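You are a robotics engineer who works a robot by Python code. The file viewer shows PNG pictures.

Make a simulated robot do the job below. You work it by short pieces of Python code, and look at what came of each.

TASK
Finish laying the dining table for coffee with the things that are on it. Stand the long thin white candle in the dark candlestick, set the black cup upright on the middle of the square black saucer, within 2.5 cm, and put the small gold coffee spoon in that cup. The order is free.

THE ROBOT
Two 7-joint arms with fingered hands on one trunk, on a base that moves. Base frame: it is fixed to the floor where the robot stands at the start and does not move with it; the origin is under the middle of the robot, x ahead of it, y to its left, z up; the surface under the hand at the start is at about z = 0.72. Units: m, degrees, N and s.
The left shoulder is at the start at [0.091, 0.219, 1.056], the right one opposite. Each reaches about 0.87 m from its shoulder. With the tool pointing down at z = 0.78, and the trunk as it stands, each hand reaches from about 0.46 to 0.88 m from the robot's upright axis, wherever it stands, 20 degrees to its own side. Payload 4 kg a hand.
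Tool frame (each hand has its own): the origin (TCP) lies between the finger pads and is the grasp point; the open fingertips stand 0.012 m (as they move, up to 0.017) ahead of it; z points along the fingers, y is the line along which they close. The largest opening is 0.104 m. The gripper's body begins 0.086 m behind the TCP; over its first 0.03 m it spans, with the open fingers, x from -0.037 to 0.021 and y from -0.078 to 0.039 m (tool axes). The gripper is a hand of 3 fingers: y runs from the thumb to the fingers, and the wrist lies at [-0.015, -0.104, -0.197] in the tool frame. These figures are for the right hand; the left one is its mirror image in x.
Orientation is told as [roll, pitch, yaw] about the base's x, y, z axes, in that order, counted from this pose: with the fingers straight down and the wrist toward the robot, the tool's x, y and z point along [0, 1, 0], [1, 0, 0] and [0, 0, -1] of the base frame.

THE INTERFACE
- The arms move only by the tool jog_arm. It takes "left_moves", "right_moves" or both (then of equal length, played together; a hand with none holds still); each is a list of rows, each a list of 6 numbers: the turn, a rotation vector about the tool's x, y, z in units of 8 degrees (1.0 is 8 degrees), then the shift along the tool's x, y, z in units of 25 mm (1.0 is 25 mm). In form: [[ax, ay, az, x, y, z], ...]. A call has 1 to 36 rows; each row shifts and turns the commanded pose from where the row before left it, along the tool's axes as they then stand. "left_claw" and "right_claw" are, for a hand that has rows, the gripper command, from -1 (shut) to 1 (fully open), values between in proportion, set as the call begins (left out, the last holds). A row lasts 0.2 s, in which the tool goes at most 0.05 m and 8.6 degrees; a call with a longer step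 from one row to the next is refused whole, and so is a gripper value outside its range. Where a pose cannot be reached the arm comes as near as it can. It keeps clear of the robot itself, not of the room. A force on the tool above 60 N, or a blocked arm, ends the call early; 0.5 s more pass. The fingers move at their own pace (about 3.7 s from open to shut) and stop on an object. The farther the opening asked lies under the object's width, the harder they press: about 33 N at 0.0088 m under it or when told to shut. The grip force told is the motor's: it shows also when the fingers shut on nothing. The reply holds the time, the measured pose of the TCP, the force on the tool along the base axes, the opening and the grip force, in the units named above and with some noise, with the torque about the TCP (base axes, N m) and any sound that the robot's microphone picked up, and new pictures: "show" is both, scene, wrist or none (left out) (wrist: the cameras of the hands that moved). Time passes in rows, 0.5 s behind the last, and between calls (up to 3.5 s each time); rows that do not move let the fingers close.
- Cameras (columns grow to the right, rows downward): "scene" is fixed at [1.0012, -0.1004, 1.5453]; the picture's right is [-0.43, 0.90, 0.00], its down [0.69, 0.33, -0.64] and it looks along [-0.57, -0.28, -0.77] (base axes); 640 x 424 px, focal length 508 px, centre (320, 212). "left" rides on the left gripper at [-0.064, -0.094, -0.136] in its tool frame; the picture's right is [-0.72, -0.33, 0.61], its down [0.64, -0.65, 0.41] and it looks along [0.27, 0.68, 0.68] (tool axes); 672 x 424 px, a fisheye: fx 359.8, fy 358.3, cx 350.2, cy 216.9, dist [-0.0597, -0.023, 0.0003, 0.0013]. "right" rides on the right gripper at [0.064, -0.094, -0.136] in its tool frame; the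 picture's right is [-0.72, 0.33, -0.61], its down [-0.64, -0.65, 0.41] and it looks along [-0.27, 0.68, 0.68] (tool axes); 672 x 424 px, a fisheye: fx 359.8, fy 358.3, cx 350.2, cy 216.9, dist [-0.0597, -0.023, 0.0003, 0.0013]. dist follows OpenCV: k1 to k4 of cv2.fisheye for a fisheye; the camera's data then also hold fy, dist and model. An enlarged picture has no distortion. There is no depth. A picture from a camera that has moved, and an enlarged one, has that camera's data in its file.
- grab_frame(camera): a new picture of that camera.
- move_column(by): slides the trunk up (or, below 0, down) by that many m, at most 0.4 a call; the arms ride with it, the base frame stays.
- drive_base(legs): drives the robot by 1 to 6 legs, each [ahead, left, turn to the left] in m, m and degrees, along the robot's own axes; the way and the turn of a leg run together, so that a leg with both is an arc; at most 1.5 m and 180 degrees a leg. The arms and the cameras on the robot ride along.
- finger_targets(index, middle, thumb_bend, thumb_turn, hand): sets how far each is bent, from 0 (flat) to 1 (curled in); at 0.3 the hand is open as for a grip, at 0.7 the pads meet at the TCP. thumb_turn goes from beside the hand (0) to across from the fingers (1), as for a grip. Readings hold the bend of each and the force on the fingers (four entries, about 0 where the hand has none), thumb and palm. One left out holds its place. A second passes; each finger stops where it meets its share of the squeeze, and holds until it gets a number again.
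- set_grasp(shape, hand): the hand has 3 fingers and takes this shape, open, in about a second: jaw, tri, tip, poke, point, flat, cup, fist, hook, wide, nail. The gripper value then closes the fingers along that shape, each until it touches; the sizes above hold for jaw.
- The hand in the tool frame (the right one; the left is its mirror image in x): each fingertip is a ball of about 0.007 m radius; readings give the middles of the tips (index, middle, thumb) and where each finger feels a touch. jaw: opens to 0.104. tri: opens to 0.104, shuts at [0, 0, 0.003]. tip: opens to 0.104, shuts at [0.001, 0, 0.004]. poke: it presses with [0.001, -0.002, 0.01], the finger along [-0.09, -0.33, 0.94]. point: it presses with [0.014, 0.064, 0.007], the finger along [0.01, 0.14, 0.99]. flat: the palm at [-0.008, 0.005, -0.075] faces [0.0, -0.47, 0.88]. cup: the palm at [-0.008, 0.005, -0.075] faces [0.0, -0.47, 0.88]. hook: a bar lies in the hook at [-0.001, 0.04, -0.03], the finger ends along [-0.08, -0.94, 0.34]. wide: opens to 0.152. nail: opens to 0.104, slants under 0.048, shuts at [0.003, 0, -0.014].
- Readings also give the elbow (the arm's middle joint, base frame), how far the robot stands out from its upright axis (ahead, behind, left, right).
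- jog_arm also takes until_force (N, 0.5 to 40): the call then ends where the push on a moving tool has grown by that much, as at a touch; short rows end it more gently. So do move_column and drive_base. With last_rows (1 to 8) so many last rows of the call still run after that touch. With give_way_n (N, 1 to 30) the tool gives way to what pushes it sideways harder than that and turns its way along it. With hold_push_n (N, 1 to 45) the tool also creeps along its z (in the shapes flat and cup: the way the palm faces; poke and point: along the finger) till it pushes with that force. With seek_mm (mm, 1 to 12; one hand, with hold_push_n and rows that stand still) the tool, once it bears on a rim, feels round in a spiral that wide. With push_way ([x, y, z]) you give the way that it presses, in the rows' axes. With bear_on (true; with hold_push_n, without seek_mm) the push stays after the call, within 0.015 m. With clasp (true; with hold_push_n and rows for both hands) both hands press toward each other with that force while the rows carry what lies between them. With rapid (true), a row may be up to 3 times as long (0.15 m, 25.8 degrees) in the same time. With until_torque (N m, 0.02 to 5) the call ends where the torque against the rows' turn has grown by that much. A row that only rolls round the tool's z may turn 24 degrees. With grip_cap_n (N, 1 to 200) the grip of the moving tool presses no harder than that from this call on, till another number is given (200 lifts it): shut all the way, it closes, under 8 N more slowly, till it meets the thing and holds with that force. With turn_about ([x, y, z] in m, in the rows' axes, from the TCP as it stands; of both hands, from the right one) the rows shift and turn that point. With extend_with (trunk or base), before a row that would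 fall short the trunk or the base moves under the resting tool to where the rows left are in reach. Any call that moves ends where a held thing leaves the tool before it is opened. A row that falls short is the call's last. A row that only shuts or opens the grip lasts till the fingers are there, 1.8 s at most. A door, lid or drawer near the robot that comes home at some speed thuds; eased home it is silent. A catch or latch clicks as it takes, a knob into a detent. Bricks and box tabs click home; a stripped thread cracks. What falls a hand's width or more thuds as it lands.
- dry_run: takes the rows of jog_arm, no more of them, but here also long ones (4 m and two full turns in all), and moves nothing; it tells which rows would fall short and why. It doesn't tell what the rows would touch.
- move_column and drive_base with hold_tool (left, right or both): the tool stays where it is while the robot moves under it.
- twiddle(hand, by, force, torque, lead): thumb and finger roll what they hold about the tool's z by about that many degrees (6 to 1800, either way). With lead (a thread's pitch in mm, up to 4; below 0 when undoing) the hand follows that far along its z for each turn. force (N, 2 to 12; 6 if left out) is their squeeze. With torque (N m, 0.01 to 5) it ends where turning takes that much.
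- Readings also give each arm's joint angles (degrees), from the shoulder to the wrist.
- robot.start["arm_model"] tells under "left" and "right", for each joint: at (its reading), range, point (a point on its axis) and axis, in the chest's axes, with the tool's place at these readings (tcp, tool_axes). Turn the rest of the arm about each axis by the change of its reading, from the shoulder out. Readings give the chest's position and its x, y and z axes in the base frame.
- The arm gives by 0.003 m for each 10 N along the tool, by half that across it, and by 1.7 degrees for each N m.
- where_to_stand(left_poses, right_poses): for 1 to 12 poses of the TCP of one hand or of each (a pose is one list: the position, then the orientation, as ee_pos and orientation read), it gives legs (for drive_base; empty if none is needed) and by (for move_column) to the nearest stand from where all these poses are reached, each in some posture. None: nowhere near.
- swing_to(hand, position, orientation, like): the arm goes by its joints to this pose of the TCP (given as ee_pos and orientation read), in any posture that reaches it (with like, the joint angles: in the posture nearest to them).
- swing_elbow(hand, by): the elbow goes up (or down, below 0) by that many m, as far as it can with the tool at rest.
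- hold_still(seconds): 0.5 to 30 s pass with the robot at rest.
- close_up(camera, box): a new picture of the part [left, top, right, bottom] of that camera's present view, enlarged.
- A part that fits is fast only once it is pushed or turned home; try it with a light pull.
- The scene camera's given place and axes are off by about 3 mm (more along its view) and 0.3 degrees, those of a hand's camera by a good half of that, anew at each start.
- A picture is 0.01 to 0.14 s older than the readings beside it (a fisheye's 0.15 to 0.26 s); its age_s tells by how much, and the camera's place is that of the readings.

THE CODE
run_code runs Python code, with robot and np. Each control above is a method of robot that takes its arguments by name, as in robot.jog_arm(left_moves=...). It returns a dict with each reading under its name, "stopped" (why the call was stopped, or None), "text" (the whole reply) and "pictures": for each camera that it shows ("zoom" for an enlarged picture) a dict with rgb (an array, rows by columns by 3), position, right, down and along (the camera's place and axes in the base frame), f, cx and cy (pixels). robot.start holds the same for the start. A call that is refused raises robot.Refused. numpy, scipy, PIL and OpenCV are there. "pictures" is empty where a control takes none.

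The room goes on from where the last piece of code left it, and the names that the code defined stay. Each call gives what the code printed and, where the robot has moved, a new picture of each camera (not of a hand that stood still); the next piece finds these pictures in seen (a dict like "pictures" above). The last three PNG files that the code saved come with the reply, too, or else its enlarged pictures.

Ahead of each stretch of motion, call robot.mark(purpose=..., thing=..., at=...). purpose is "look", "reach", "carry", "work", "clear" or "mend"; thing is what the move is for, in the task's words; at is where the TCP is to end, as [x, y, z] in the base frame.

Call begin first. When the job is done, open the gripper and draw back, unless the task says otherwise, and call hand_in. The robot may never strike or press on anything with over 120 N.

Request:
begin()

```text
The code runs in /workdir/runs/start0.
clock: 0.0
left_ee_pos: [0.6115, -0.0298, 1.1114]
left_orientation: [0.1, 0.1, 0.0]
left_ft_force: [0.0, 0.7, -0.2]
left_moment: [-0.01, -0.02, -0.04]
left_opening: 0.1036
left_grip_force: 0.0
left_shape: jaw
left_bend: [0.3, 0.3, 0.3, 0.97]
left_finger forces: [0.0, 0.1, 0.0, 0.0, 0.1, 0.0]
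left_fingertips: [[-0.0058, 0.058, 0.0027], [0.0114, 0.0586, 0.0036], [-0.0003, -0.059, 0.0018]]
left_joint angles: [92.4, 19.2, -28.5, 77.1, 41.7, -115.4, 50.1]
left_elbow: [0.4114, 0.2028, 1.0925]
right_ee_pos: [0.3571, -0.4964, 1.056]
right_orientation: [0.1, 0.1, 0.1]
right_ft_force: [-0.1, 0.3, 0.2]
right_moment: [-0.01, 0.01, 0.0]
right_opening: 0.1033
right_grip_force: 0.0
right_shape: jaw
right_bend: [0.3, 0.3, 0.3, 0.97]
right_finger forces: [0.0, 0.1, 0.0, 0.0, 0.0, 0.0]
right_fingertips: [[0.0062, 0.0579, 0.0039], [-0.0109, 0.0587, 0.0037], [-0.0002, -0.0592, 0.001]]
right_joint angles: [-18.1, 81.3, 65.7, 112.5, 93.2, -101.2, 11.8]
right_elbow: [0.0394, -0.5424, 1.0144]
trunk travel left (down, up): [-0.45, 0.49]
robot x, y, heading: [-0.0027, -0.0006, -0.3]
stands out: [0.687, 0.307, 0.311, 0.604]
chest position: [0.0023, -0.0024, 1.0342]
chest axes: [[1.0, 0.0, -0.0021], [0.0, 1.0, 0.0022], [0.0021, -0.0022, 1.0]]
at 0 s; pictures: scene, right, left
```

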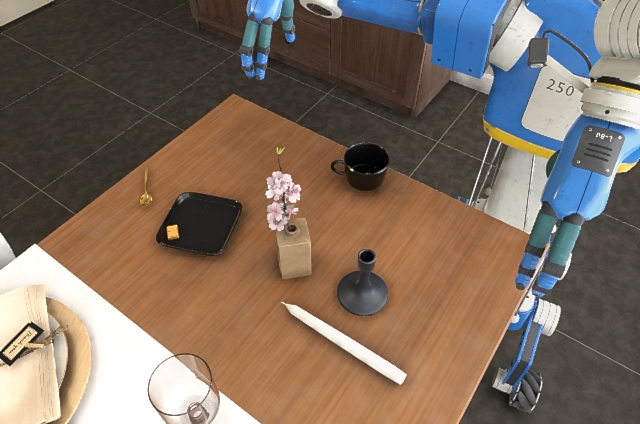

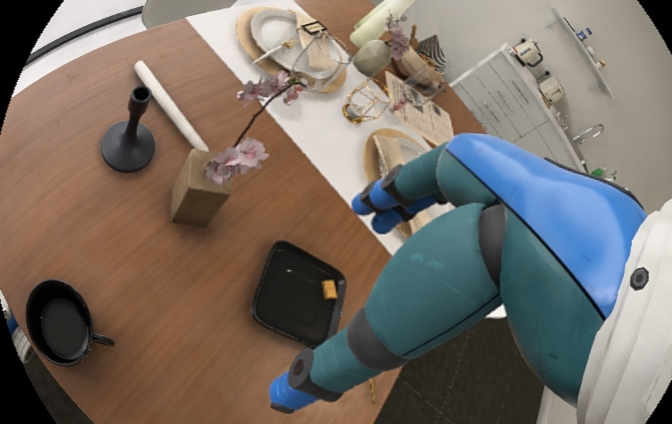

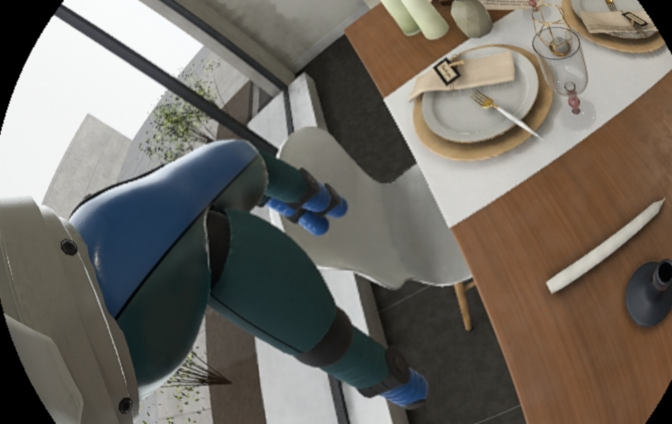

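```python
import json
from PIL import Image
st=robot.start
print(st.keys())
for k,v in st['pictures'].items():
    print(k,{a:(b if a!='rgb' else b.shape) for a,b in v.items()})
print(json.dumps(st['arm_model']))
Z={}
def zoom(cam,box,name):
    r=robot.close_up(camera=cam,box=box)
    p=r['pictures']['zoom']
    Z[name]=p
    Image.fromarray(p['rgb']).save(name+'.png')
    print(name,{a:(b if a!='rgb' else b.shape) for a,b in p.items()})
    return p
zoom('scene',[310,125,420,200],'cup')
zoom('scene',[120,155,260,265],'saucer')
zoom('scene',[265,235,425,395],'candle')
```

```text
dict_keys(['stopped', 'text', 'clock', 'left_ee_pos', 'left_orientation', 'left_ft_force', 'left_moment', 'left_opening', 'left_grip_force', 'left_shape', 'left_bend', 'left_finger forces', 'left_fingertips', 'left_joint angles', 'left_elbow', 'right_ee_pos', 'right_orientation', 'right_ft_force', 'right_moment', 'right_opening', 'right_grip_force', 'right_shape', 'right_bend', 'right_finger forces', 'right_fingertips', 'right_joint angles', 'right_elbow', 'trunk travel left (down, up)', 'robot x, y, heading', 'stands out', 'chest position', 'chest axes', 'pictures', 'arm_model'])
scene {'position': array([ 1.0012, -0.1004,  1.5453]), 'right': array([-0.4335,  0.9012,  0.    ]), 'down': array([ 0.695 ,  0.3343, -0.6365]), 'along': array([-0.5736, -0.2759, -0.7713]), 'f': 507.8, 'cx': 320.0, 'cy': 212.0, 'age_s': 0.108, 'rgb': (424, 640, 3)}
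right {'position': array([ 0.2649, -0.4329,  1.1915]), 'right': array([ 0.3266, -0.7192,  0.6134]), 'down': array([-0.6533, -0.6407, -0.4034]), 'along': array([ 0.6831, -0.269 , -0.679 ]), 'f': 359.8, 'cx': 350.2, 'cy': 216.9, 'fy': 358.3, 'dist': array([-0.0597, -0.023 ,  0.0003,  0.0013]), 'model': 'fisheye', 'age_s': 0.23, 'rgb': (424, 672, 3)}
left {'position': array([ 0.5167, -0.092 ,  1.2478]), 'right': array([-0.3263, -0.7173, -0.6156]), 'down': array([-0.6533,  0.6418, -0.4017]), 'along': array([ 0.6831,  0.2711, -0.678 ]), 'f': 359.8, 'cx': 350.2, 'cy': 216.9, 'fy': 358.3, 'dist': array([-0.0597, -0.023 ,  0.0003,  0.0013]), 'model': 'fisheye', 'age_s': 0.181, 'rgb': (424, 672, 3)}
{"left": {"at": [92.36, 19.23, -28.53, 77.14, 41.72, -115.39, 50.15], "range": [[-66.0, 170.0], [-23.0, 147.0], [-147.0, 147.0], [2.0, 144.0], [-164.0, 164.0], [-115.0, 115.0], [-172.0, 172.0]], "point": [[0.0678, 0.1573, 0.0007], [0.0885, 0.221, 0.0211], [0.1843, 0.2231, 0.0261], [0.4073, 0.2066, 0.0588], [0.4574, 0.1412, 0.1266], [0.5013, -0.0092, 0.2776], [0.5346, -0.0093, 0.2338]], "axis": [[0.0006, -0.956, -0.2934], [-0.0432, -0.2931, 0.9551], [-0.9984, -0.022, -0.0519], [0.0525, -0.6997, -0.7125], [-0.2021, 0.6913, -0.6938], [-0.6117, -0.6423, -0.4618], [-0.6044, 0.0027, 0.7967]], "slides": [false, false, false, false, false, false, false], "tcp": [0.6064, -0.025, 0.0807], "tool_axes": [[0.0001, 1.0, -0.0033], [1.0, -0.0001, 0.0032], [0.0032, -0.0033, -1.0]]}, "right": {"at": [-18.09, 81.29, 65.69, 112.49, 93.22, -101.24, 11.84], "range": [[-66.0, 170.0], [-23.0, 147.0], [-147.0, 147.0], [2.0, 144.0], [-164.0, 164.0], [-115.0, 115.0], [-172.0, 172.0]], "point": [[0.0678, -0.1527, 0.0014], [0.0614, -0.2224, 0.0025], [0.0484, -0.3167, -0.0099], [0.0374, -0.5423, -0.0165], [0.1073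, -0.5508, 0.0636], [0.2481, -0.5065, 0.2235], [0.2814, -0.5066, 0.1797]], "axis": [[-0.0006, -0.9547, 0.2976], [-0.9512, 0.0924, 0.2945], [-0.1354, -0.9824, -0.1289], [-0.7527, 0.0173, 0.6582], [0.6471, 0.2039, 0.7346], [0.1635, -0.9783, 0.1275], [0.6043, -0.0028, -0.7968]], "slides": [false, false, false, false, false, false, false], "tcp": [0.3532, -0.4921, 0.0265], "tool_axes": [[0.0, 1.0, -0.0036], [1.0, 0.0, 0.0031], [0.0031, -0.0036, -1.0]]}}
cup {'position': array([ 1.0012, -0.1004,  1.5453]), 'right': array([-0.4335,  0.9012,  0.    ]), 'down': array([ 0.695 ,  0.3343, -0.6365]), 'along': array([-0.5736, -0.2759, -0.7713]), 'f': 2870.5, 'cx': 65.6, 'cy': 491.8, 'age_s': 0.108, 'rgb': (424, 640, 3)}
saucer {'position': array([ 1.0012, -0.1004,  1.5453]), 'right': array([-0.4335,  0.9012,  0.    ]), 'down': array([ 0.695 ,  0.3343, -0.6365]), 'along': array([-0.5736, -0.2759, -0.7713]), 'f': 1957.2, 'cx': 821.1, 'cy': 219.7, 'age_s': 0.108, 'rgb': (424, 640, 3)}
candle {'position': array([ 1.0012, -0.1004,  1.5453]), 'right': array([-0.4335,  0.9012,  0.    ]), 'down': array([ 0.695 ,  0.3343, -0.6365]), 'along': array([-0.5736, -0.2759, -0.7713]), 'f': 1345.5, 'cx': 253.8, 'cy': -60.9, 'age_s': 0.108, 'rgb': (424, 640, 3)}
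at 0 s; pictures: cup.png, saucer.png, candle.png
```

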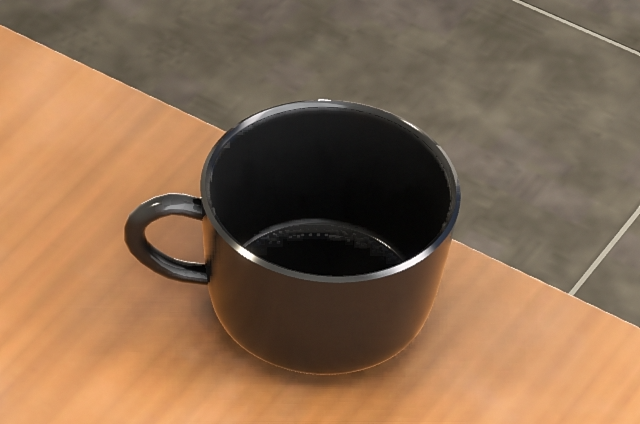

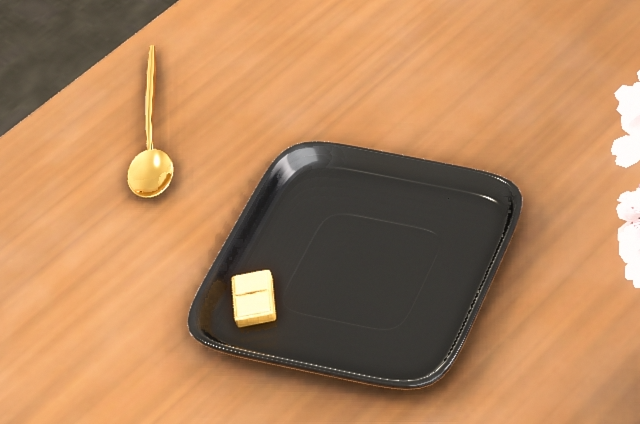

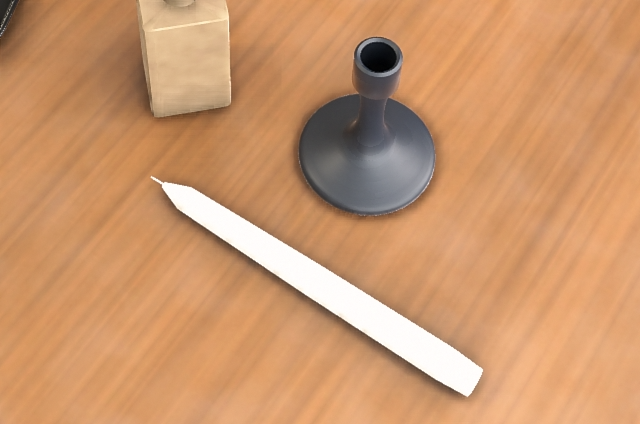

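```python
zoom('right',[10,265,130,380],'r_cup')
zoom('right',[85,50,225,185],'r_candle')
zoom('right',[235,225,395,415],'r_saucer')
```

```text
r_cup {'position': array([ 0.2649, -0.4329,  1.1915]), 'right': array([ 0.3266, -0.7192,  0.6134]), 'down': array([-0.6533, -0.6407, -0.4034]), 'along': array([ 0.6831, -0.269 , -0.679 ]), 'f': 338.9, 'cx': 726.5, 'cy': -54.8, 'age_s': 0.23, 'rgb': (672, 672, 3)}
r_candle {'position': array([ 0.2649, -0.4329,  1.1915]), 'right': array([ 0.3266, -0.7192,  0.6134]), 'down': array([-0.6533, -0.6407, -0.4034]), 'along': array([ 0.6831, -0.269 , -0.679 ]), 'f': 859.0, 'cx': 986.9, 'cy': 688.2, 'age_s': 0.23, 'rgb': (672, 672, 3)}
r_saucer {'position': array([ 0.2649, -0.4329,  1.1915]), 'right': array([ 0.3266, -0.7192,  0.6134]), 'down': array([-0.6533, -0.6407, -0.4034]), 'along': array([ 0.6831, -0.269 , -0.679 ]), 'f': 1038.7, 'cx': 462.5, 'cy': -23.8, 'age_s': 0.23, 'rgb': (672, 672, 3)}
at 0 s; pictures: r_cup.png, r_candle.png, r_saucer.png
```

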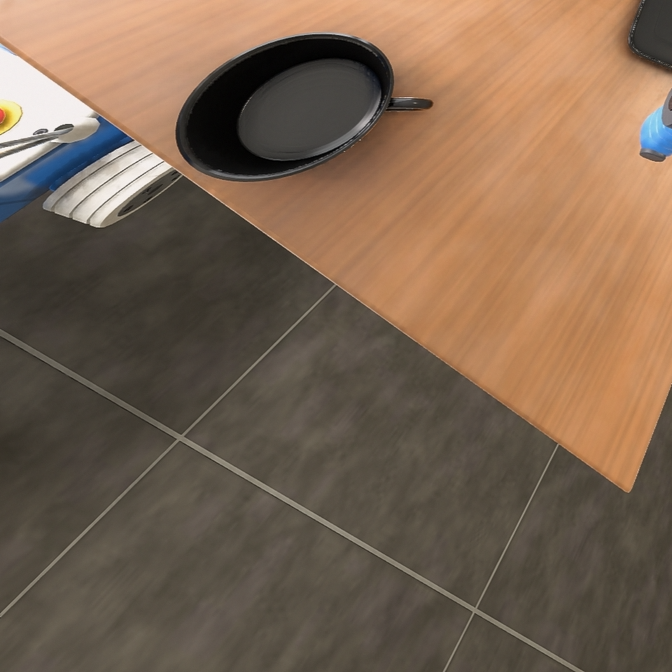

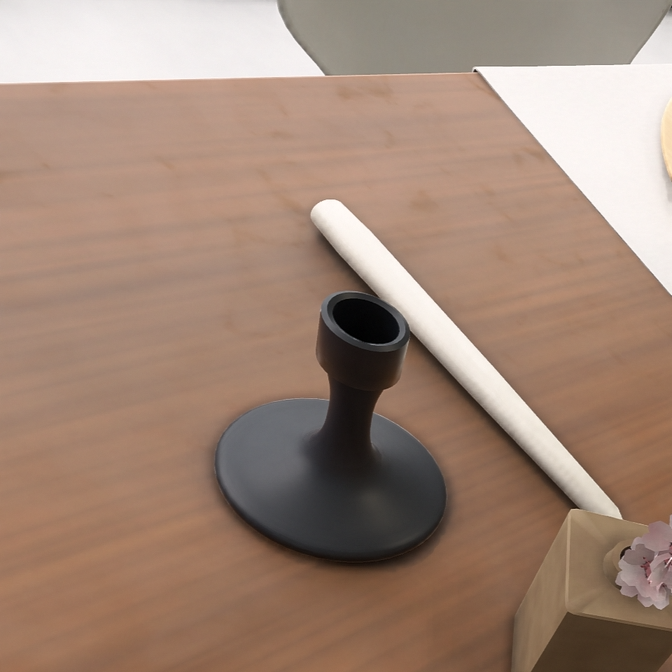

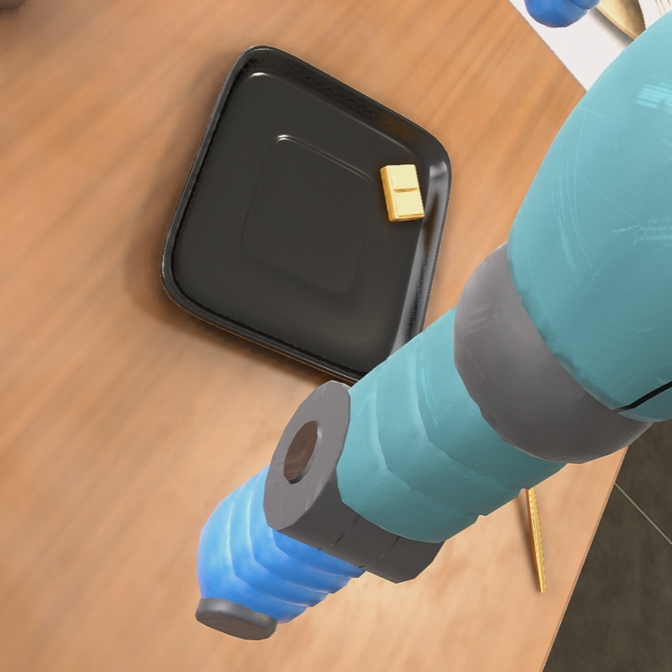

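```python
zoom('left',[530,180,672,340],'l_candle')
zoom('scene',[320,240,410,320],'stick')
zoom('scene',[110,160,180,215],'spoon')
```

```text
l_candle {'position': array([ 0.5167, -0.092 ,  1.2478]), 'right': array([-0.3263, -0.7173, -0.6156]), 'down': array([-0.6533,  0.6418, -0.4017]), 'along': array([ 0.6831,  0.2711, -0.678 ]), 'f': 616.2, 'cx': -345.1, 'cy': 192.4, 'age_s': 0.181, 'rgb': (672, 672, 3)}
stick {'position': array([ 1.0012, -0.1004,  1.5453]), 'right': array([-0.4335,  0.9012,  0.    ]), 'down': array([ 0.695 ,  0.3343, -0.6365]), 'along': array([-0.5736, -0.2759, -0.7713]), 'f': 2691.1, 'cx': 81.5, 'cy': -148.4, 'age_s': 0.108, 'rgb': (424, 640, 3)}
spoon {'position': array([ 1.0012, -0.1004,  1.5453]), 'right': array([-0.4335,  0.9012,  0.    ]), 'down': array([ 0.695 ,  0.3343, -0.6365]), 'along': array([-0.5736, -0.2759, -0.7713]), 'f': 3914.3, 'cx': 1669.1, 'cy': 400.9, 'age_s': 0.108, 'rgb': (424, 640, 3)}
at 0 s; pictures: l_candle.png, stick.png, spoon.png
```

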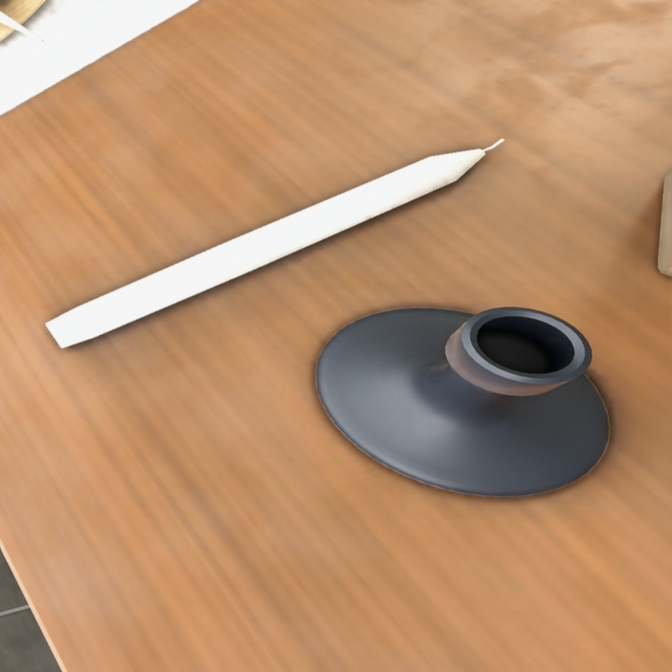

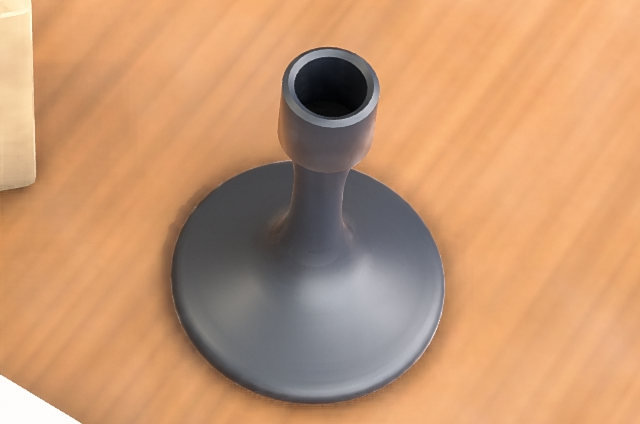

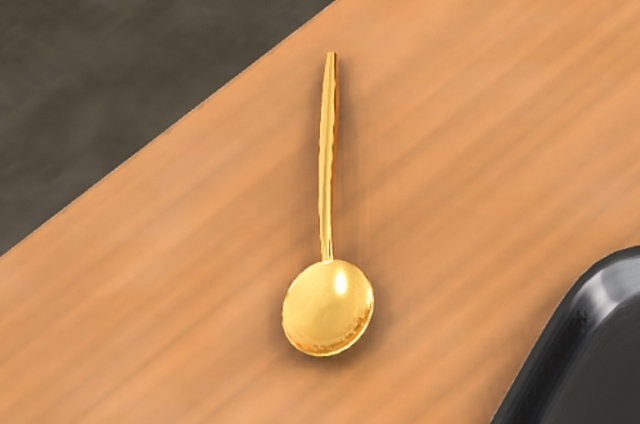

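```python
import cv2
from scipy.spatial.transform import Rotation as Rot
np.set_printoptions(precision=4,suppress=True,linewidth=160)
def ray(p,u,v):
    if p.get('model')=='fisheye':
        K=np.array([[p['f'],0,p['cx']],[0,p['fy'],p['cy']],[0,0,1]])
        xy=cv2.fisheye.undistortPoints(np.array([[[u,v]]],float),K,np.array(p['dist']))[0,0]
        x,y=xy
    else:
        x=(u-p['cx'])/p['f']; y=(v-p['cy'])/p.get('fy',p['f'])
    d=np.array(p['right'])*x+np.array(p['down'])*y+np.array(p['along'])
    return np.array(p['position']),d/np.linalg.norm(d)
def onz(p,u,v,z):
    o,d=ray(p,u,v); return o+d*(z-o[2])/d[2]
def tri(obs):
    A=np.zeros((3,3));b=np.zeros(3);rs=[]
    for p,u,v in obs:
        o,d=ray(p,u,v); M=np.eye(3)-np.outer(d,d);A+=M;b+=M@o;rs.append((o,M))
    X=np.linalg.solve(A,b)
    return X,[round(float(np.linalg.norm(M@(X-o))),4) for o,M in rs]
def proj(p,X):
    X=np.atleast_2d(X)-np.array(p['position'])
    c=np.stack([X@np.array(p['right']),X@np.array(p['down']),X@np.array(p['along'])],1)
    if p.get('model')=='fisheye':
        r=np.hypot(c[:,0],c[:,1]); th=np.arctan2(r,c[:,2]);k=p['dist']
        td=th*(1+k[0]*th**2+k[1]*th**4+k[2]*th**6+k[3]*th**8)
        return np.stack([p['cx']+p['f']*td*c[:,0]/r,p['cy']+p['fy']*td*c[:,1]/r],1)
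    return np.stack([p['cx']+p['f']*c[:,0]/c[:,2],p['cy']+p.get('fy',p['f'])*c[:,1]/c[:,2]],1)
S0=st['pictures']['scene'];R0=st['pictures']['right'];L0=st['pictures']['left']
print('socket',tri([(Z['stick'],331,87),(Z['l_candle'],526,345),(Z['r_candle'],365,320.5)]))
print('socket sl',tri([(Z['stick'],331,87),(Z['l_candle'],526,345)]))
print('socket rl',tri([(Z['l_candle'],526,345),(Z['r_candle'],365,320.5)]))
print('wick',tri([(Z['candle'],151,177),(Z['l_candle'],503,140)]))
print('tip',tri([(Z['candle'],163,184),(Z['l_candle'],484,152)]))
print('butt',tri([(Z['candle'],476,383),(Z['l_candle'],54,336),(Z['r_candle'],324,207)]))
print('spoon end',tri([(Z['spoon'],332,53),(Z['r_saucer'],543,592)]))
print('corner',tri([(S0,234,94),(Z['r_cup'],629,491)]))
print('choc',tri([(Z['saucer'],253,293),(Z['r_saucer'],404,190)]))
print('cloth corner',tri([(L0,451,228),(Z['r_candle'],475,70)]))
for n,(u,v) in dict(c1=(234,94),c2=(528,234),c3=(459,423),c4=(37,244),cloth=(260,423)).items(): print(n,onz(S0,u,v,0.72))
```

```text
socket (array([ 0.5316, -0.2382,  0.8414]), [0.0013, 0.002, 0.0013])
socket sl (array([ 0.5312, -0.2377,  0.8414]), [0.0016, 0.0016])
socket rl (array([ 0.5326, -0.2376,  0.8396]), [0.0013, 0.0013])
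wick (array([ 0.6169, -0.3618,  0.73  ]), [0.002, 0.002])
tip (array([ 0.6171, -0.3526,  0.7281]), [0.0019, 0.0019])
butt (array([ 0.6577, -0.1133,  0.7338]), [0.001, 0.0021, 0.0014])
spoon end (array([ 0.438 , -0.8112,  0.7205]), [0.0022, 0.0022])
corner (array([ 0.1183, -0.7775,  0.7143]), [0.0018, 0.0018])
choc (array([ 0.5698, -0.639 ,  0.7323]), [0.0015, 0.0015])
cloth corner (array([ 0.8656, -0.0418,  0.7169]), [0.0021, 0.0021])
c1 [ 0.1252 -0.7706  0.72  ]
c2 [0.2563 0.0109 0.72  ]
c3 [ 0.6797 -0.013   0.72  ]
c4 [ 0.7081 -0.8704  0.72  ]
cloth [ 0.8151 -0.2944  0.72  ]
at 0 s; pictures: none, as the robot has not moved
```

```python
from scipy.optimize import least_squares
def fitcircle(obs,x0,fixz=None):
    def res(q):
        z=q[2] if fixz is None else fixz
        r=[np.hypot(*(onz(p,u,v,z)[:2]-q[:2]))-q[3] for p,pts in obs for u,v in pts]
        return r+[1e-6*(q[2]-x0[2])]
    s=least_squares(res,x0); return s.x,np.abs(s.fun).max()
cup_s=[(201,185),(330,100),(461,200),(335,282),(230,132),(430,140),(240,256),(430,252)]
cup_r=[(176,135),(320,33),(395,82),(235,181),(210,72),(330,159),(375,45),(190,168)]
print('cup rim',fitcircle([(Z['cup'],cup_s),(Z['r_cup'],cup_r)],[0.3,-0.35,0.78,0.045]))
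print('cup handle tip',tri([(Z['cup'],125,232),(Z['r_cup'],433,104)]))
print('cup handle root',tri([(Z['cup'],201,205),(Z['r_cup'],392,103)]))
print('cup bottom', [onz(Z['cup'],u,v,0.725) for u,v in [(320,374),(228,334),(410,343)]])
# candlestick
print('base',fitcircle([(Z['stick'],[(171,285),(444,285),(310,404),(205,200),(405,200),(210,365),(405,365)]),(Z['l_candle'],[(316,372),(610,425),(500,496),(400,308),(385,460)]),(Z['r_candle'],[(215,465),(447,505),(355,562),(290,398),(255,530)])],[0.53,-0.24,0.725,0.045]))
print('sock outer',fitcircle([(Z['stick'],[(282,85),(380,90),(331,47),(331,127)])],[0.53,-0.24,0.841,0.015],fixz=0.841))
print('sock inner',fitcircle([(Z['stick'],[(294,85),(368,89),(331,57),(331,117)])],[0.53,-0.24,0.841,0.015],fixz=0.840))
print('sock inner l',fitcircle([(Z['l_candle'],[(477,338),(575,353),(520,316),(533,374)])],[0.53,-0.24,0.841,0.015],fixz=0.840))
# candle widths
for a,b in [((192,187),(178,208)),((330,271),(315,298)),((460,351),(443,381)),((483,370),(469,396))]:
    A=onz(Z['candle'],*a,0.73);B=onz(Z['candle'],*b,0.73);print((A+B)/2,np.linalg.norm(A-B))
# saucer
for u,v in [(298,143),(516,184),(432,385),(191,335)]: print('s',onz(Z['saucer'],u,v,0.735))
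for u,v in [(336,214),(437,234),(393,328),(289,305)]: print('si',onz(Z['saucer'],u,v,0.722))
for u,v in [(280,136),(342,294),(246,245)]: print('ri',onz(Z['r_saucer'],u,v,0.722))
print('sauc corner',tri([(Z['saucer'],434,384),(Z['r_saucer'],253,47)]),tri([(Z['saucer'],517,185),(Z['r_saucer'],167,295)]),tri([(Z['saucer'],191,336),(Z['r_saucer'],444,143)]))
for u,v in [(332,53),(329,110),(326,180),(327,260),(327,308),(325,356),(282,315),(374,300)]: print('sp',onz(Z['spoon'],u,v,0.723))
print('flower top',tri([(S0,280,150),(R0,303,82)]),'vase',tri([(S0,293,228),(R0,211,168)]))
# plan view
def plan(p,z,x0=0.1,x1=0.9,y0=-0.95,y1=0.1,s=900):
    H=int((x1-x0)*s);W=int((y1-y0)*s)
    xs=x1-np.arange(H)/s; ys=y1-np.arange(W)/s
    X,Y=np.meshgrid(xs,ys,indexing='ij')
    uv=proj(p,np.stack([X.ravel(),Y.ravel(),np.full(X.size,z)],1)).reshape(H,W,2).astype(np.float32)
    im=cv2.remap(np.ascontiguousarray(p['rgb']),uv[...,0],uv[...,1],cv2.INTER_LINEAR)
    step=0.1 if s<1500 else 0.02
    for x in np.arange(np.ceil(x0/step)*step,x1,step):
        r=int((x1-x)*s);cv2.line(im,(0,r),(W,r),(0,255,0),1);cv2.putText(im,'%.2f'%x,(2,r-2),0,0.4,(0,255,255))
    for y in np.arange(np.ceil(y0/step)*step,y1,step):
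        c=int((y1-y)*s);cv2.line(im,(c,0),(c,H),(0,255,0),1);cv2.putText(im,'%.2f'%y,(c+2,12),0,0.4,(0,255,255))
    return im
Image.fromarray(plan(S0,0.72)).save('plan.png')
Image.fromarray(plan(Z['saucer'],0.723,0.38,0.64,-0.86,-0.48,2500)).save('plan2.png')
```

```text
cup rim (array([ 0.2584, -0.3471,  0.7837,  0.0492]), np.float64(0.0013265913978568258))
cup handle tip (array([ 0.2936, -0.4161,  0.7627]), [0.0004, 0.0004])
cup handle root (array([ 0.2803, -0.3916,  0.7758]), [0.0012, 0.0012])
cup bottom [array([ 0.2961, -0.3313,  0.725 ]), array([ 0.2923, -0.3714,  0.725 ]), array([ 0.2661, -0.3061,  0.725 ])]
base (array([ 0.5316, -0.2389,  0.7238,  0.0483]), np.float64(0.0027339190011759357))
sock outer (array([ 0.5301, -0.2394,  0.841 ,  0.0154]), np.float64(7.536744402790799e-05))
sock inner (array([ 0.5295, -0.2395,  0.841 ,  0.0116]), np.float64(9.549005424925629e-05))
sock inner l (array([ 0.5319, -0.2364,  0.841 ,  0.0117]), np.float64(5.067240263036295e-05))
[ 0.6198 -0.3356  0.73  ] 0.018291751999981315
[ 0.6371 -0.2261  0.73  ] 0.021389127000149118
[ 0.652  -0.1317  0.73  ] 0.022838845994622835
[ 0.6556 -0.1143  0.73  ] 0.019368671380959417
s [ 0.4747 -0.6757  0.735 ]
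s [ 0.4479 -0.551   0.735 ]
s [ 0.5801 -0.5196  0.735 ]
s [ 0.6074 -0.6478  0.735 ]
si [ 0.5003 -0.6357  0.722 ]
si [ 0.4883 -0.5782  0.722 ]
si [ 0.5517 -0.5644  0.722 ]
si [ 0.5628 -0.6221  0.722 ]
ri [ 0.5554 -0.5663  0.722 ]
ri [ 0.5042 -0.638   0.722 ]
ri [ 0.4947 -0.5797  0.722 ]
sauc corner (array([ 0.579 , -0.5225,  0.7343]), [0.0028, 0.0028]) (array([ 0.447 , -0.5534,  0.733 ]), [0.002, 0.002]) (array([ 0.6088, -0.6476,  0.7371]), [0.0014, 0.0014])
sp [ 0.4406 -0.8062  0.723 ]
sp [ 0.4596 -0.7924  0.723 ]
sp [ 0.4823 -0.7758  0.723 ]
sp [ 0.5068 -0.7563  0.723 ]
sp [ 0.5211 -0.7451  0.723 ]
sp [ 0.5355 -0.7346  0.723 ]
sp [ 0.5286 -0.7547  0.723 ]
sp [ 0.5131 -0.7351  0.723 ]
flower top (array([ 0.5244, -0.4021,  1.0154]), [0.0052, 0.0052]) vase (array([ 0.5268, -0.3821,  0.835 ]), [0.0005, 0.0005])
at 0 s; pictures: plan.png, plan2.png
```

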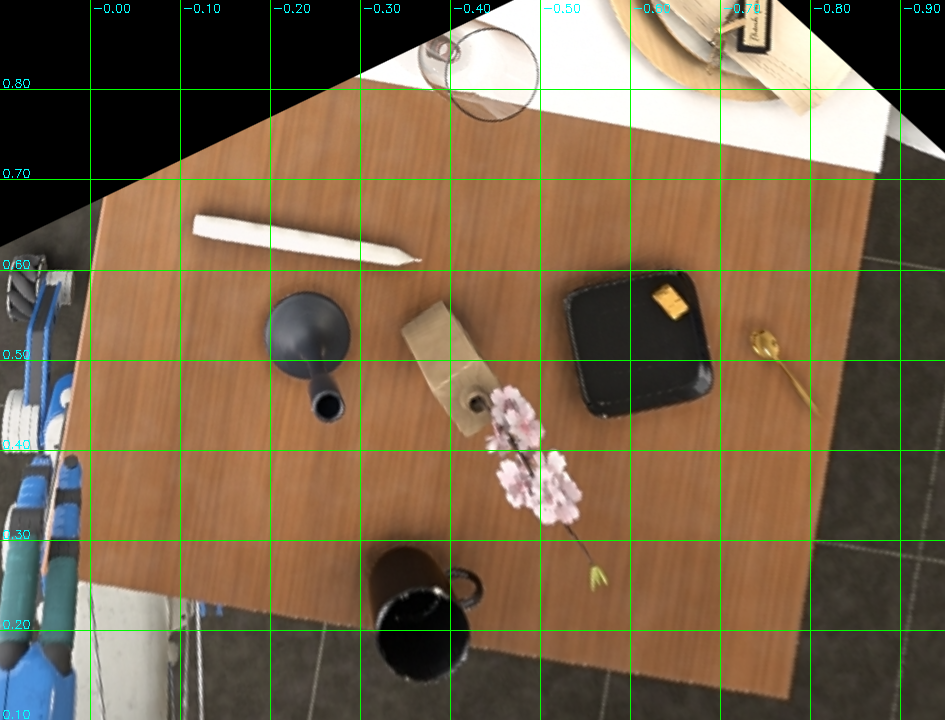

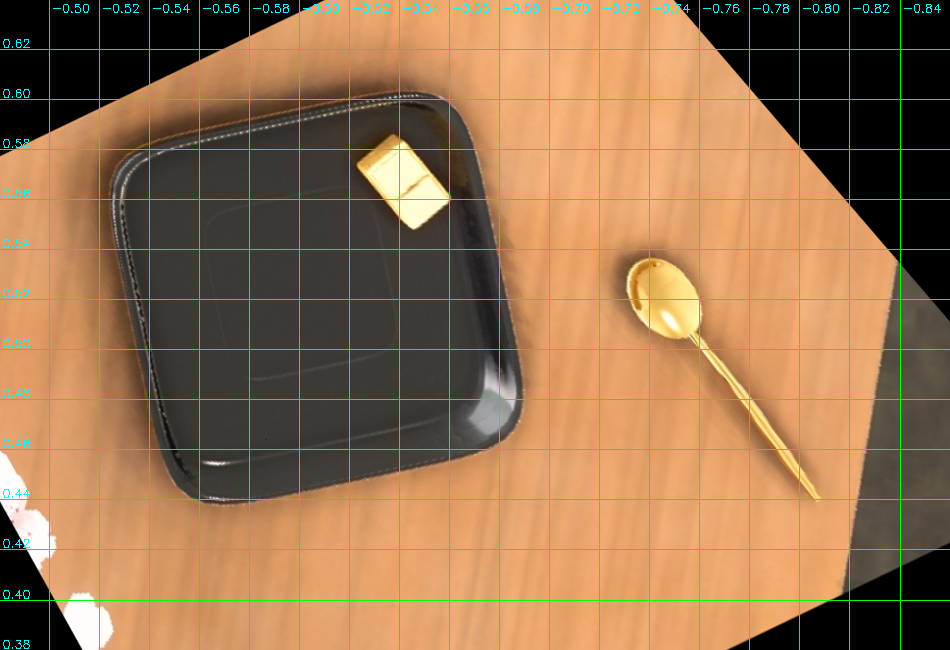

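```python
from scipy.spatial.transform import Slerp
RB=np.array([[0,1,0],[1,0,0],[0,0,-1]],float).T
def Rof(rpy): return Rot.from_euler('xyz',rpy,degrees=True).as_matrix()@RB
def rpyof(R): return Rot.from_matrix(R@RB.T).as_euler('xyz',degrees=True)
last=dict(st)
def pose(h,r=None):
    r=r or last
    return np.array(r[h+'_ee_pos'],float),Rof(r[h+'_orientation'])
def rows_of(P0,poses):
    p,R=P0;rows=[]
    for q,Q in poses:
        rv=Rot.from_matrix(R.T@Q).as_rotvec(degrees=True)/8
        sh=R.T@(np.array(q)-p)/0.025
        rows.append([float(x) for x in (*rv,*sh)]);p,R=np.array(q,float),Q
    return rows
def path(P0,wps,vmax=0.035,wmax=7.0,blend=0.35,nmin=2):
    """smooth path through waypoints (corners rounded), eased start and end"""
    W=[P0]+[(np.array(p,float),R) for p,R in wps]
    d=[max(np.linalg.norm(b[0]-a[0])/vmax,np.degrees(Rot.from_matrix(a[1].T@b[1]).magnitude())/wmax,1e-3) for a,b in zip(W,W[1:])]
    s=np.r_[0,np.cumsum(d)];sl=Slerp(s,Rot.from_matrix([w[1] for w in W]));PP=np.array([w[0] for w in W])
    def lin(t):
        t=min(max(t,0),s[-1]);return np.array([np.interp(t,s,PP[:,k]) for k in range(3)]),sl(t)
    def at(t):
        for i in range(1,len(W)-1):
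            b=blend*min(d[i-1],d[i])
            if abs(t-s[i])<b:
                u=(t-s[i]+b)/(2*b);A=lin(s[i]-b+u*b);B=lin(s[i]+u*b)
                return A[0]*(1-u)+B[0]*u,(A[1]*Rot.from_rotvec((A[1].inv()*B[1]).as_rotvec()*u)).as_matrix()
        A=lin(t);return A[0],A[1].as_matrix()
    n=max(nmin,int(np.ceil(s[-1]+2)))
    v=np.minimum(1,np.minimum(np.arange(1,n+1),np.arange(n,0,-1))/3.0);ts=np.cumsum(v)/v.sum()*s[-1]
    return [at(t) for t in ts]
def dry(h,wps,P0=None):
    r=robot.dry_run(**{h+'_moves':rows_of(P0 or pose(h),wps)});print(r['text']);return r
AM=st['arm_model']
def fk(h,q,r=None):
    r=r or last;m=AM[h];R=np.eye(3);t=np.zeros(3);pts=[]
    for a,p,ax,qq in zip(m['at'],m['point'],m['axis'],q):
        p=np.array(p);ax=np.array(ax);ax=ax/np.linalg.norm(ax)
        pts.append(R@p+t)
        Rj=Rot.from_rotvec(ax*np.radians(qq-a)).as_matrix()
        t=R@(p-Rj@p)+t;R=R@Rj
    C=np.array(r['chest axes']).T;c=np.array(r['chest position'])
    return C@(R@np.array(m['tcp'])+t)+c,C@R@np.array(m['tool_axes']).T,np.array([C@x+c for x in pts])
def ik(h,p,R,q0):
    rg=np.array(AM[h]['range']);q0=np.clip(q0,rg[:,0]+.01,rg[:,1]-.01)
    def res(q):
        a,B,_=fk(h,q);return np.r_[(a-p)*10,Rot.from_matrix(B.T@R).as_rotvec(),(q-q0)*1e-4]
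    s=least_squares(res,q0,bounds=(rg[:,0],rg[:,1]));return s.x,np.linalg.norm(s.fun[:6])
print(fk('left',st['left_joint angles']))
print('--candle');r=dry('left',[([0.643,-0.2,0.80],Rof([0,0,-9.5])),([0.643,-0.2,0.734],Rof([0,0,-9.5])),([0.643,-0.19,0.85],Rof([0,0,-9.5])),([0.60,-0.19,0.97],Rof([-90,0,10])),([0.531,-0.238,0.96],Rof([-90,0,20])),([0.531,-0.238,0.90],Rof([-90,0,20]))])
print({k:v for k,v in r.items() if k!='text'})
for yaw in (0,25,45):
    print('--cup',yaw);dry('right',[([0.258,-0.347,0.85],Rof([0,0,yaw])),([0.258,-0.347,0.755],Rof([0,0,yaw])),([0.258,-0.347,0.82],Rof([0,0,yaw])),([0.523,-0.595,0.82],Rof([0,0,yaw-30])),([0.523,-0.595,0.76],Rof([0,0,yaw-30]))])
print('--spoon');dry('right',[([0.468,-0.787,0.80],Rof([0,0,-53])),([0.468,-0.787,0.715],Rof([0,0,-53])),([0.468,-0.787,0.85],Rof([0,0,-53])),([0.50,-0.61,0.86],Rof([-50,0,-53])),([0.50,-0.61,0.78],Rof([-50,0,-53]))])
```

```text
(array([ 0.6088, -0.0277,  1.1139]), array([[ 0.0007,  1.    ,  0.0013],
       [ 1.    , -0.0007, -0.0009],
       [-0.0009,  0.0013, -1.    ]]), array([[ 0.0701,  0.1549,  1.0351],
       [ 0.0908,  0.2185,  1.0556],
       [ 0.1867,  0.2206,  1.0605],
       [ 0.4097,  0.2039,  1.0928],
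       [ 0.4599,  0.1383,  1.1604],
       [ 0.5041, -0.0123,  1.311 ],
       [ 0.5373, -0.0124,  1.2672]]))
--candle
every row is in reach
left fingertips at the last pose, as now bent (base frame): [[0.585, -0.22, 0.908], [0.586, -0.221, 0.891], [0.475, -0.259, 0.902]]
{'stopped': None, 'every row is in reach': '', 'left fingertips at the last pose, as now bent (base frame)': [[0.585, -0.22, 0.908], [0.586, -0.221, 0.891], [0.475, -0.259, 0.902]], 'pictures': {}}
--cup 0
right hand would fall short: row 1, 2, 3, 4 (row 1: joint 4 at its end (1 is at the shoulder); short by 0.108 m and 0.0 degrees; another posture of the arm reaches the last pose; with extend_with the robot looks for a place from which the rows are in reach)
right fingertips at the last pose, as now bent (base frame): [[0.576, -0.619, 0.76], [0.568, -0.634, 0.759], [0.472, -0.566, 0.76]]
--cup 25
right hand would fall short: row 1, 2, 3 (row 1: joint 4 at its end (1 is at the shoulder); short by 0.074 m and 6.0 degrees; another posture of the arm reaches the last pose; with extend_with the robot looks for a place from which the rows are in reach)
right fingertips at the last pose, as now bent (base frame): [[0.581, -0.594, 0.76], [0.581, -0.611, 0.759], [0.464, -0.59, 0.76]]
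--cup 45
every row is in reach
right fingertips at the last pose, as now bent (base frame): [[0.577, -0.574, 0.76], [0.582, -0.591, 0.759], [0.466, -0.61, 0.76]]
--spoon
every row is in reach
right fingertips at the last pose, as now bent (base frame): [[0.536, -0.655, 0.776], [0.527, -0.663, 0.789], [0.463, -0.564, 0.781]]
at 0 s; pictures: scene
```

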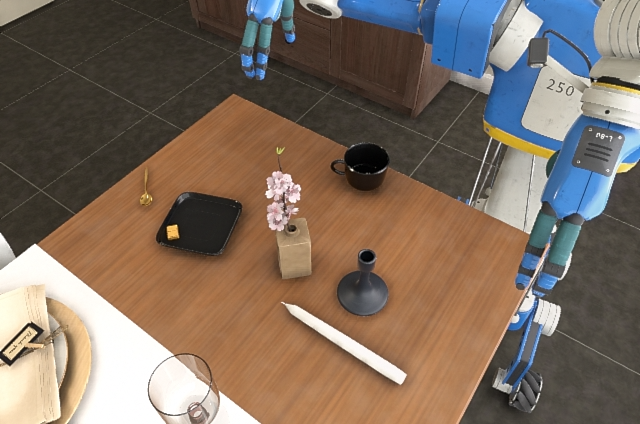

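```python
print(proj(S0,L0['position']),proj(S0,R0['position']),proj(R0,L0['position']),proj(R0,st['left_ee_pos']))
p=zoom('scene',[495,15,600,85],'lcam');print(proj(p,L0['position']))
p=zoom('scene',[440,20,640,310],'lhand')
p=zoom('scene',[480,220,600,300],'ltips')
P,R=pose('left');print(proj(p,[P+R@np.array(t) for t in st['left_fingertips']]))
```

```text
[[538.7842  66.6532]] [[332.6066 -44.6149]] [[ 223.2215 -182.5549]] [[ 179.7525 -123.1008]]
lcam {'position': array([ 1.0012, -0.1004,  1.5453]), 'right': array([-0.4335,  0.9012,  0.    ]), 'down': array([ 0.695 ,  0.3343, -0.6365]), 'along': array([-0.5736, -0.2759, -0.7713]), 'f': 3075.5, 'cx': -1058.0, 'cy': 1193.3, 'age_s': 0.108, 'rgb': (424, 640, 3)}
[[267.0705 313.0045]]
lhand {'position': array([ 1.0012, -0.1004,  1.5453]), 'right': array([-0.4335,  0.9012,  0.    ]), 'down': array([ 0.695 ,  0.3343, -0.6365]), 'along': array([-0.5736, -0.2759, -0.7713]), 'f': 742.4, 'cx': 172.1, 'cy': 280.7, 'age_s': 0.108, 'rgb': (424, 640, 3)}
ltips {'position': array([ 1.0012, -0.1004,  1.5453]), 'right': array([-0.4335,  0.9012,  0.    ]), 'down': array([ 0.695 ,  0.3343, -0.6365]), 'along': array([-0.5736, -0.2759, -0.7713]), 'f': 2691.1, 'cx': -846.0, 'cy': -42.4, 'age_s': 0.108, 'rgb': (424, 640, 3)}
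[[222.5518 322.7545]
 [313.1603 361.7785]
 [363.0719 -94.3903]]
at 0 s; pictures: lcam.png, lhand.png, ltips.png
```

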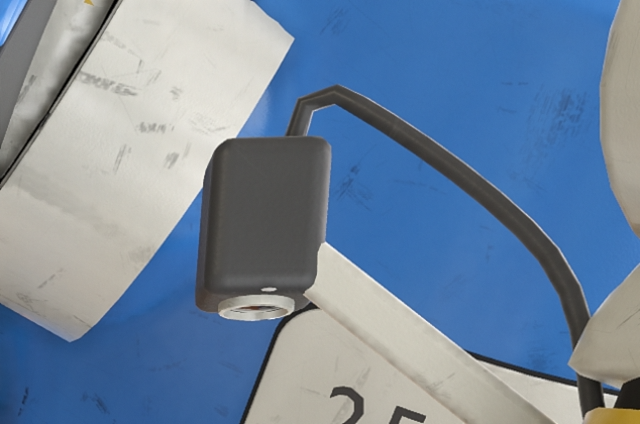

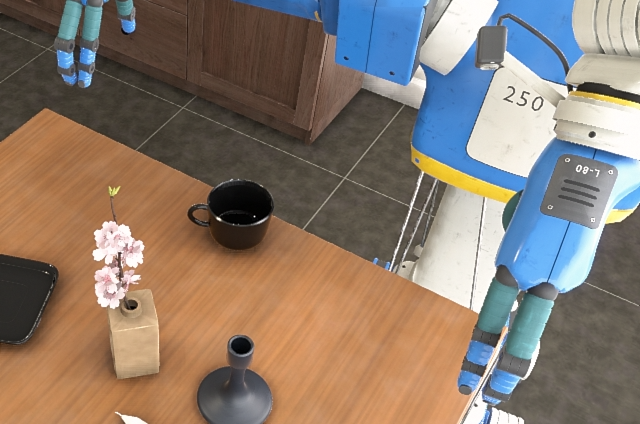

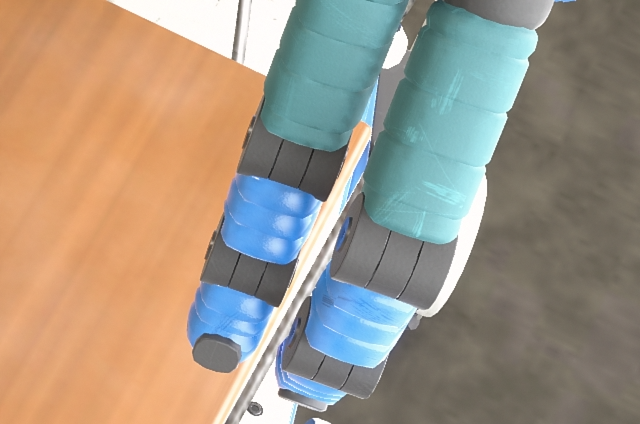

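```python
cmd={'left':(pose('left')[0],Rof([0,0,0])),'right':(pose('right')[0],Rof([0,0,0]))}
def show(r,h):
    print('t',r.get('clock'),'stopped',r['stopped'])
    for k in ('ee_pos','orientation','ft_force','moment','opening','grip_force','bend','finger forces','fingertips','joint angles'):
        print(' ',k,r.get(h+'_'+k))
    known=set(st.keys())
    print(' extra',{k:v for k,v in r.items() if k not in known})
def go(h,wps,claw=None,vmax=0.035,wmax=7.0,still=0,blend=0.35,poses=None,**kw):
    P0=cmd[h];ps=poses if poses is not None else (path(P0,wps,vmax,wmax,blend) if wps else [])
    rows=rows_of(P0,ps)+[[0.]*6]*still
    a={h+'_moves':rows}
    if claw is not None:a[h+'_claw']=claw
    r=robot.jog_arm(**a,**kw);last.update(r)
    if r['stopped'] or 'hold_push_n' in kw or 'give_way_n' in kw: cmd[h]=pose(h)
    elif ps: cmd[h]=ps[-1]
    print(len(rows),'rows');show(r,h);print(' err',pose(h)[0]-cmd[h][0]);return r
butt=np.array([0.657,-0.1135,0.730]);tip=np.array([0.617,-0.3526,0.729]);ca=(tip-butt)/np.linalg.norm(tip-butt)
G=butt+ca*0.08;G[2]=0.734;print(G)
robot.mark(purpose='reach',thing='long thin white candle',at=G.tolist())
r=go('left',[([G[0],G[1]+0.01,0.86],Rof([0,0,-9.5])),([G[0],G[1],0.775],Rof([0,0,-9.5]))],claw=-0.05,vmax=0.04,blend=0.5)
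print(r['text'])
```

```text
[ 0.6438 -0.1924  0.734 ]
12 rows
t 3.7 stopped None
  ee_pos [0.6431, -0.1897, 0.7761]
  orientation [0.0, 0.2, -9.5]
  ft_force [-0.3, -0.3, -0.3]
  moment [-0.03, -0.04, 0.0]
  opening 0.0488
  grip_force 0.1
  bend [0.51, 0.51, 0.52, 1.0]
  finger forces [0.0, 0.1, 0.1, 0.1, 0.0, 0.1]
  fingertips [[-0.0058, 0.0322, 0.0044], [0.0103, 0.0315, 0.0039], [0.0006, -0.0318, 0.0029]]
  joint angles [76.4, 0.4, -58.9, 56.9, 34.3, -74.4, 59.4]
 extra {"left joints allow a turn about the tool's z of": [70.0, -30.0]}
 err [-0.0007  0.0027  0.0011]
clock: 3.7
left_ee_pos: [0.6431, -0.1897, 0.7761]
left_orientation: [0.0, 0.2, -9.5]
left_ft_force: [-0.3, -0.3, -0.3]
left_moment: [-0.03, -0.04, 0.0]
left_opening: 0.0488
left_grip_force: 0.1
left_shape: jaw
left_bend: [0.51, 0.51, 0.52, 1.0]
left_finger forces: [0.0, 0.1, 0.1, 0.1, 0.0, 0.1]
left_fingertips: [[-0.0058, 0.0322, 0.0044], [0.0103, 0.0315, 0.0039], [0.0006, -0.0318, 0.0029]]
left_joint angles: [76.4, 0.4, -58.9, 56.9, 34.3, -74.4, 59.4]
left_elbow: [0.3841, 0.1278, 0.962]
right_ee_pos: [0.3571, -0.4964, 1.0556]
right_orientation: [0.2, 0.1, 0.1]
right_ft_force: [-0.4, 0.9, 0.3]
right_moment: [0.0, 0.0, 0.0]
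right_opening: 0.1033
right_grip_force: 0.0
right_shape: jaw
right_bend: [0.3, 0.3, 0.3, 0.97]
right_finger forces: [0.1, 0.0, 0.1, 0.1, 0.1, 0.1]
right_fingertips: [[0.0062, 0.0579, 0.0039], [-0.0109, 0.0587, 0.0037], [-0.0002, -0.0592, 0.001]]
right_joint angles: [-18.1, 81.4, 65.7, 112.5, 93.3, -101.3, 12.0]
right_elbow: [0.0394, -0.5424, 1.0144]
left joints allow a turn about the tool's z of: [70.0, -30.0]
trunk travel left (down, up): [-0.45, 0.49]
robot x, y, heading: [-0.0027, -0.0006, -0.3]
stands out: [0.711, 0.307, 0.305, 0.605]
chest position: [0.0027, -0.004, 1.0331]
chest axes: [[1.0, 0.0, -0.0021], [0.0, 1.0, 0.0028], [0.0021, -0.0028, 1.0]]
at 4 s; pictures: scene, left
```

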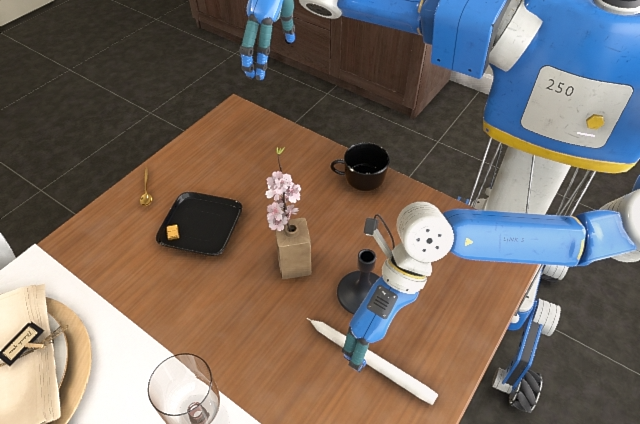

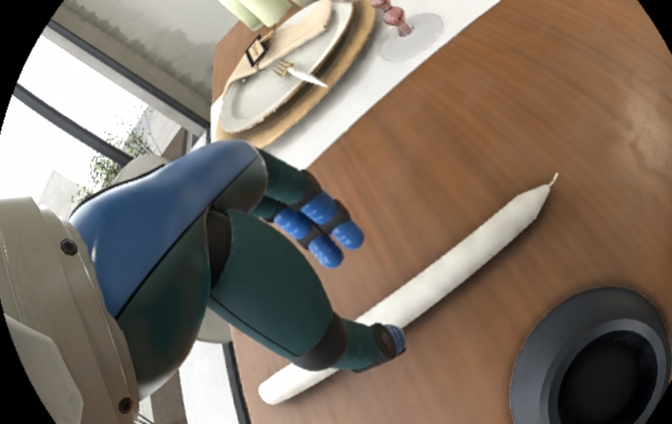

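```python
L1=seen['left'];S1=seen['scene']
zoom('scene',[295,300,455,415],'candle2')
zoom('left',[490,270,672,424],'l_sock2')
zoom('left',[240,160,580,424],'l_candle2')
print('tip',tri([(S1,311.5,320.5),(L1,551,185)]),'butt',tri([(S1,435,399),(L1,265,395)]))
```

```text
candle2 {'position': array([ 1.0012, -0.1004,  1.5453]), 'right': array([-0.4335,  0.9012,  0.    ]), 'down': array([ 0.695 ,  0.3343, -0.6365]), 'along': array([-0.5736, -0.2759, -0.7713]), 'f': 1872.1, 'cx': 117.2, 'cy': -324.5, 'age_s': 0.112, 'rgb': (424, 640, 3)}
l_sock2 {'position': array([ 0.5399, -0.2374,  0.9117]), 'right': array([-0.4414, -0.6548, -0.6136]), 'down': array([-0.539 ,  0.7401, -0.402 ]), 'along': array([ 0.7173,  0.1533, -0.6797]), 'f': 338.5, 'cx': -54.1, 'cy': -54.1, 'age_s': 0.185, 'rgb': (672, 672, 3)}
l_candle2 {'position': array([ 0.5399, -0.2374,  0.9117]), 'right': array([-0.4414, -0.6548, -0.6136]), 'down': array([-0.539 ,  0.7401, -0.402 ]), 'along': array([ 0.7173,  0.1533, -0.6797]), 'f': 495.9, 'cx': 186.0, 'cy': 164.5, 'age_s': 0.185, 'rgb': (672, 672, 3)}
tip (array([ 0.6257, -0.2978,  0.73  ]), [0.0001, 0.0001]) butt (array([ 0.6661, -0.0589,  0.7353]), [0.0003, 0.0003])
at 4 s; pictures: candle2.png, l_sock2.png, l_candle2.png
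```

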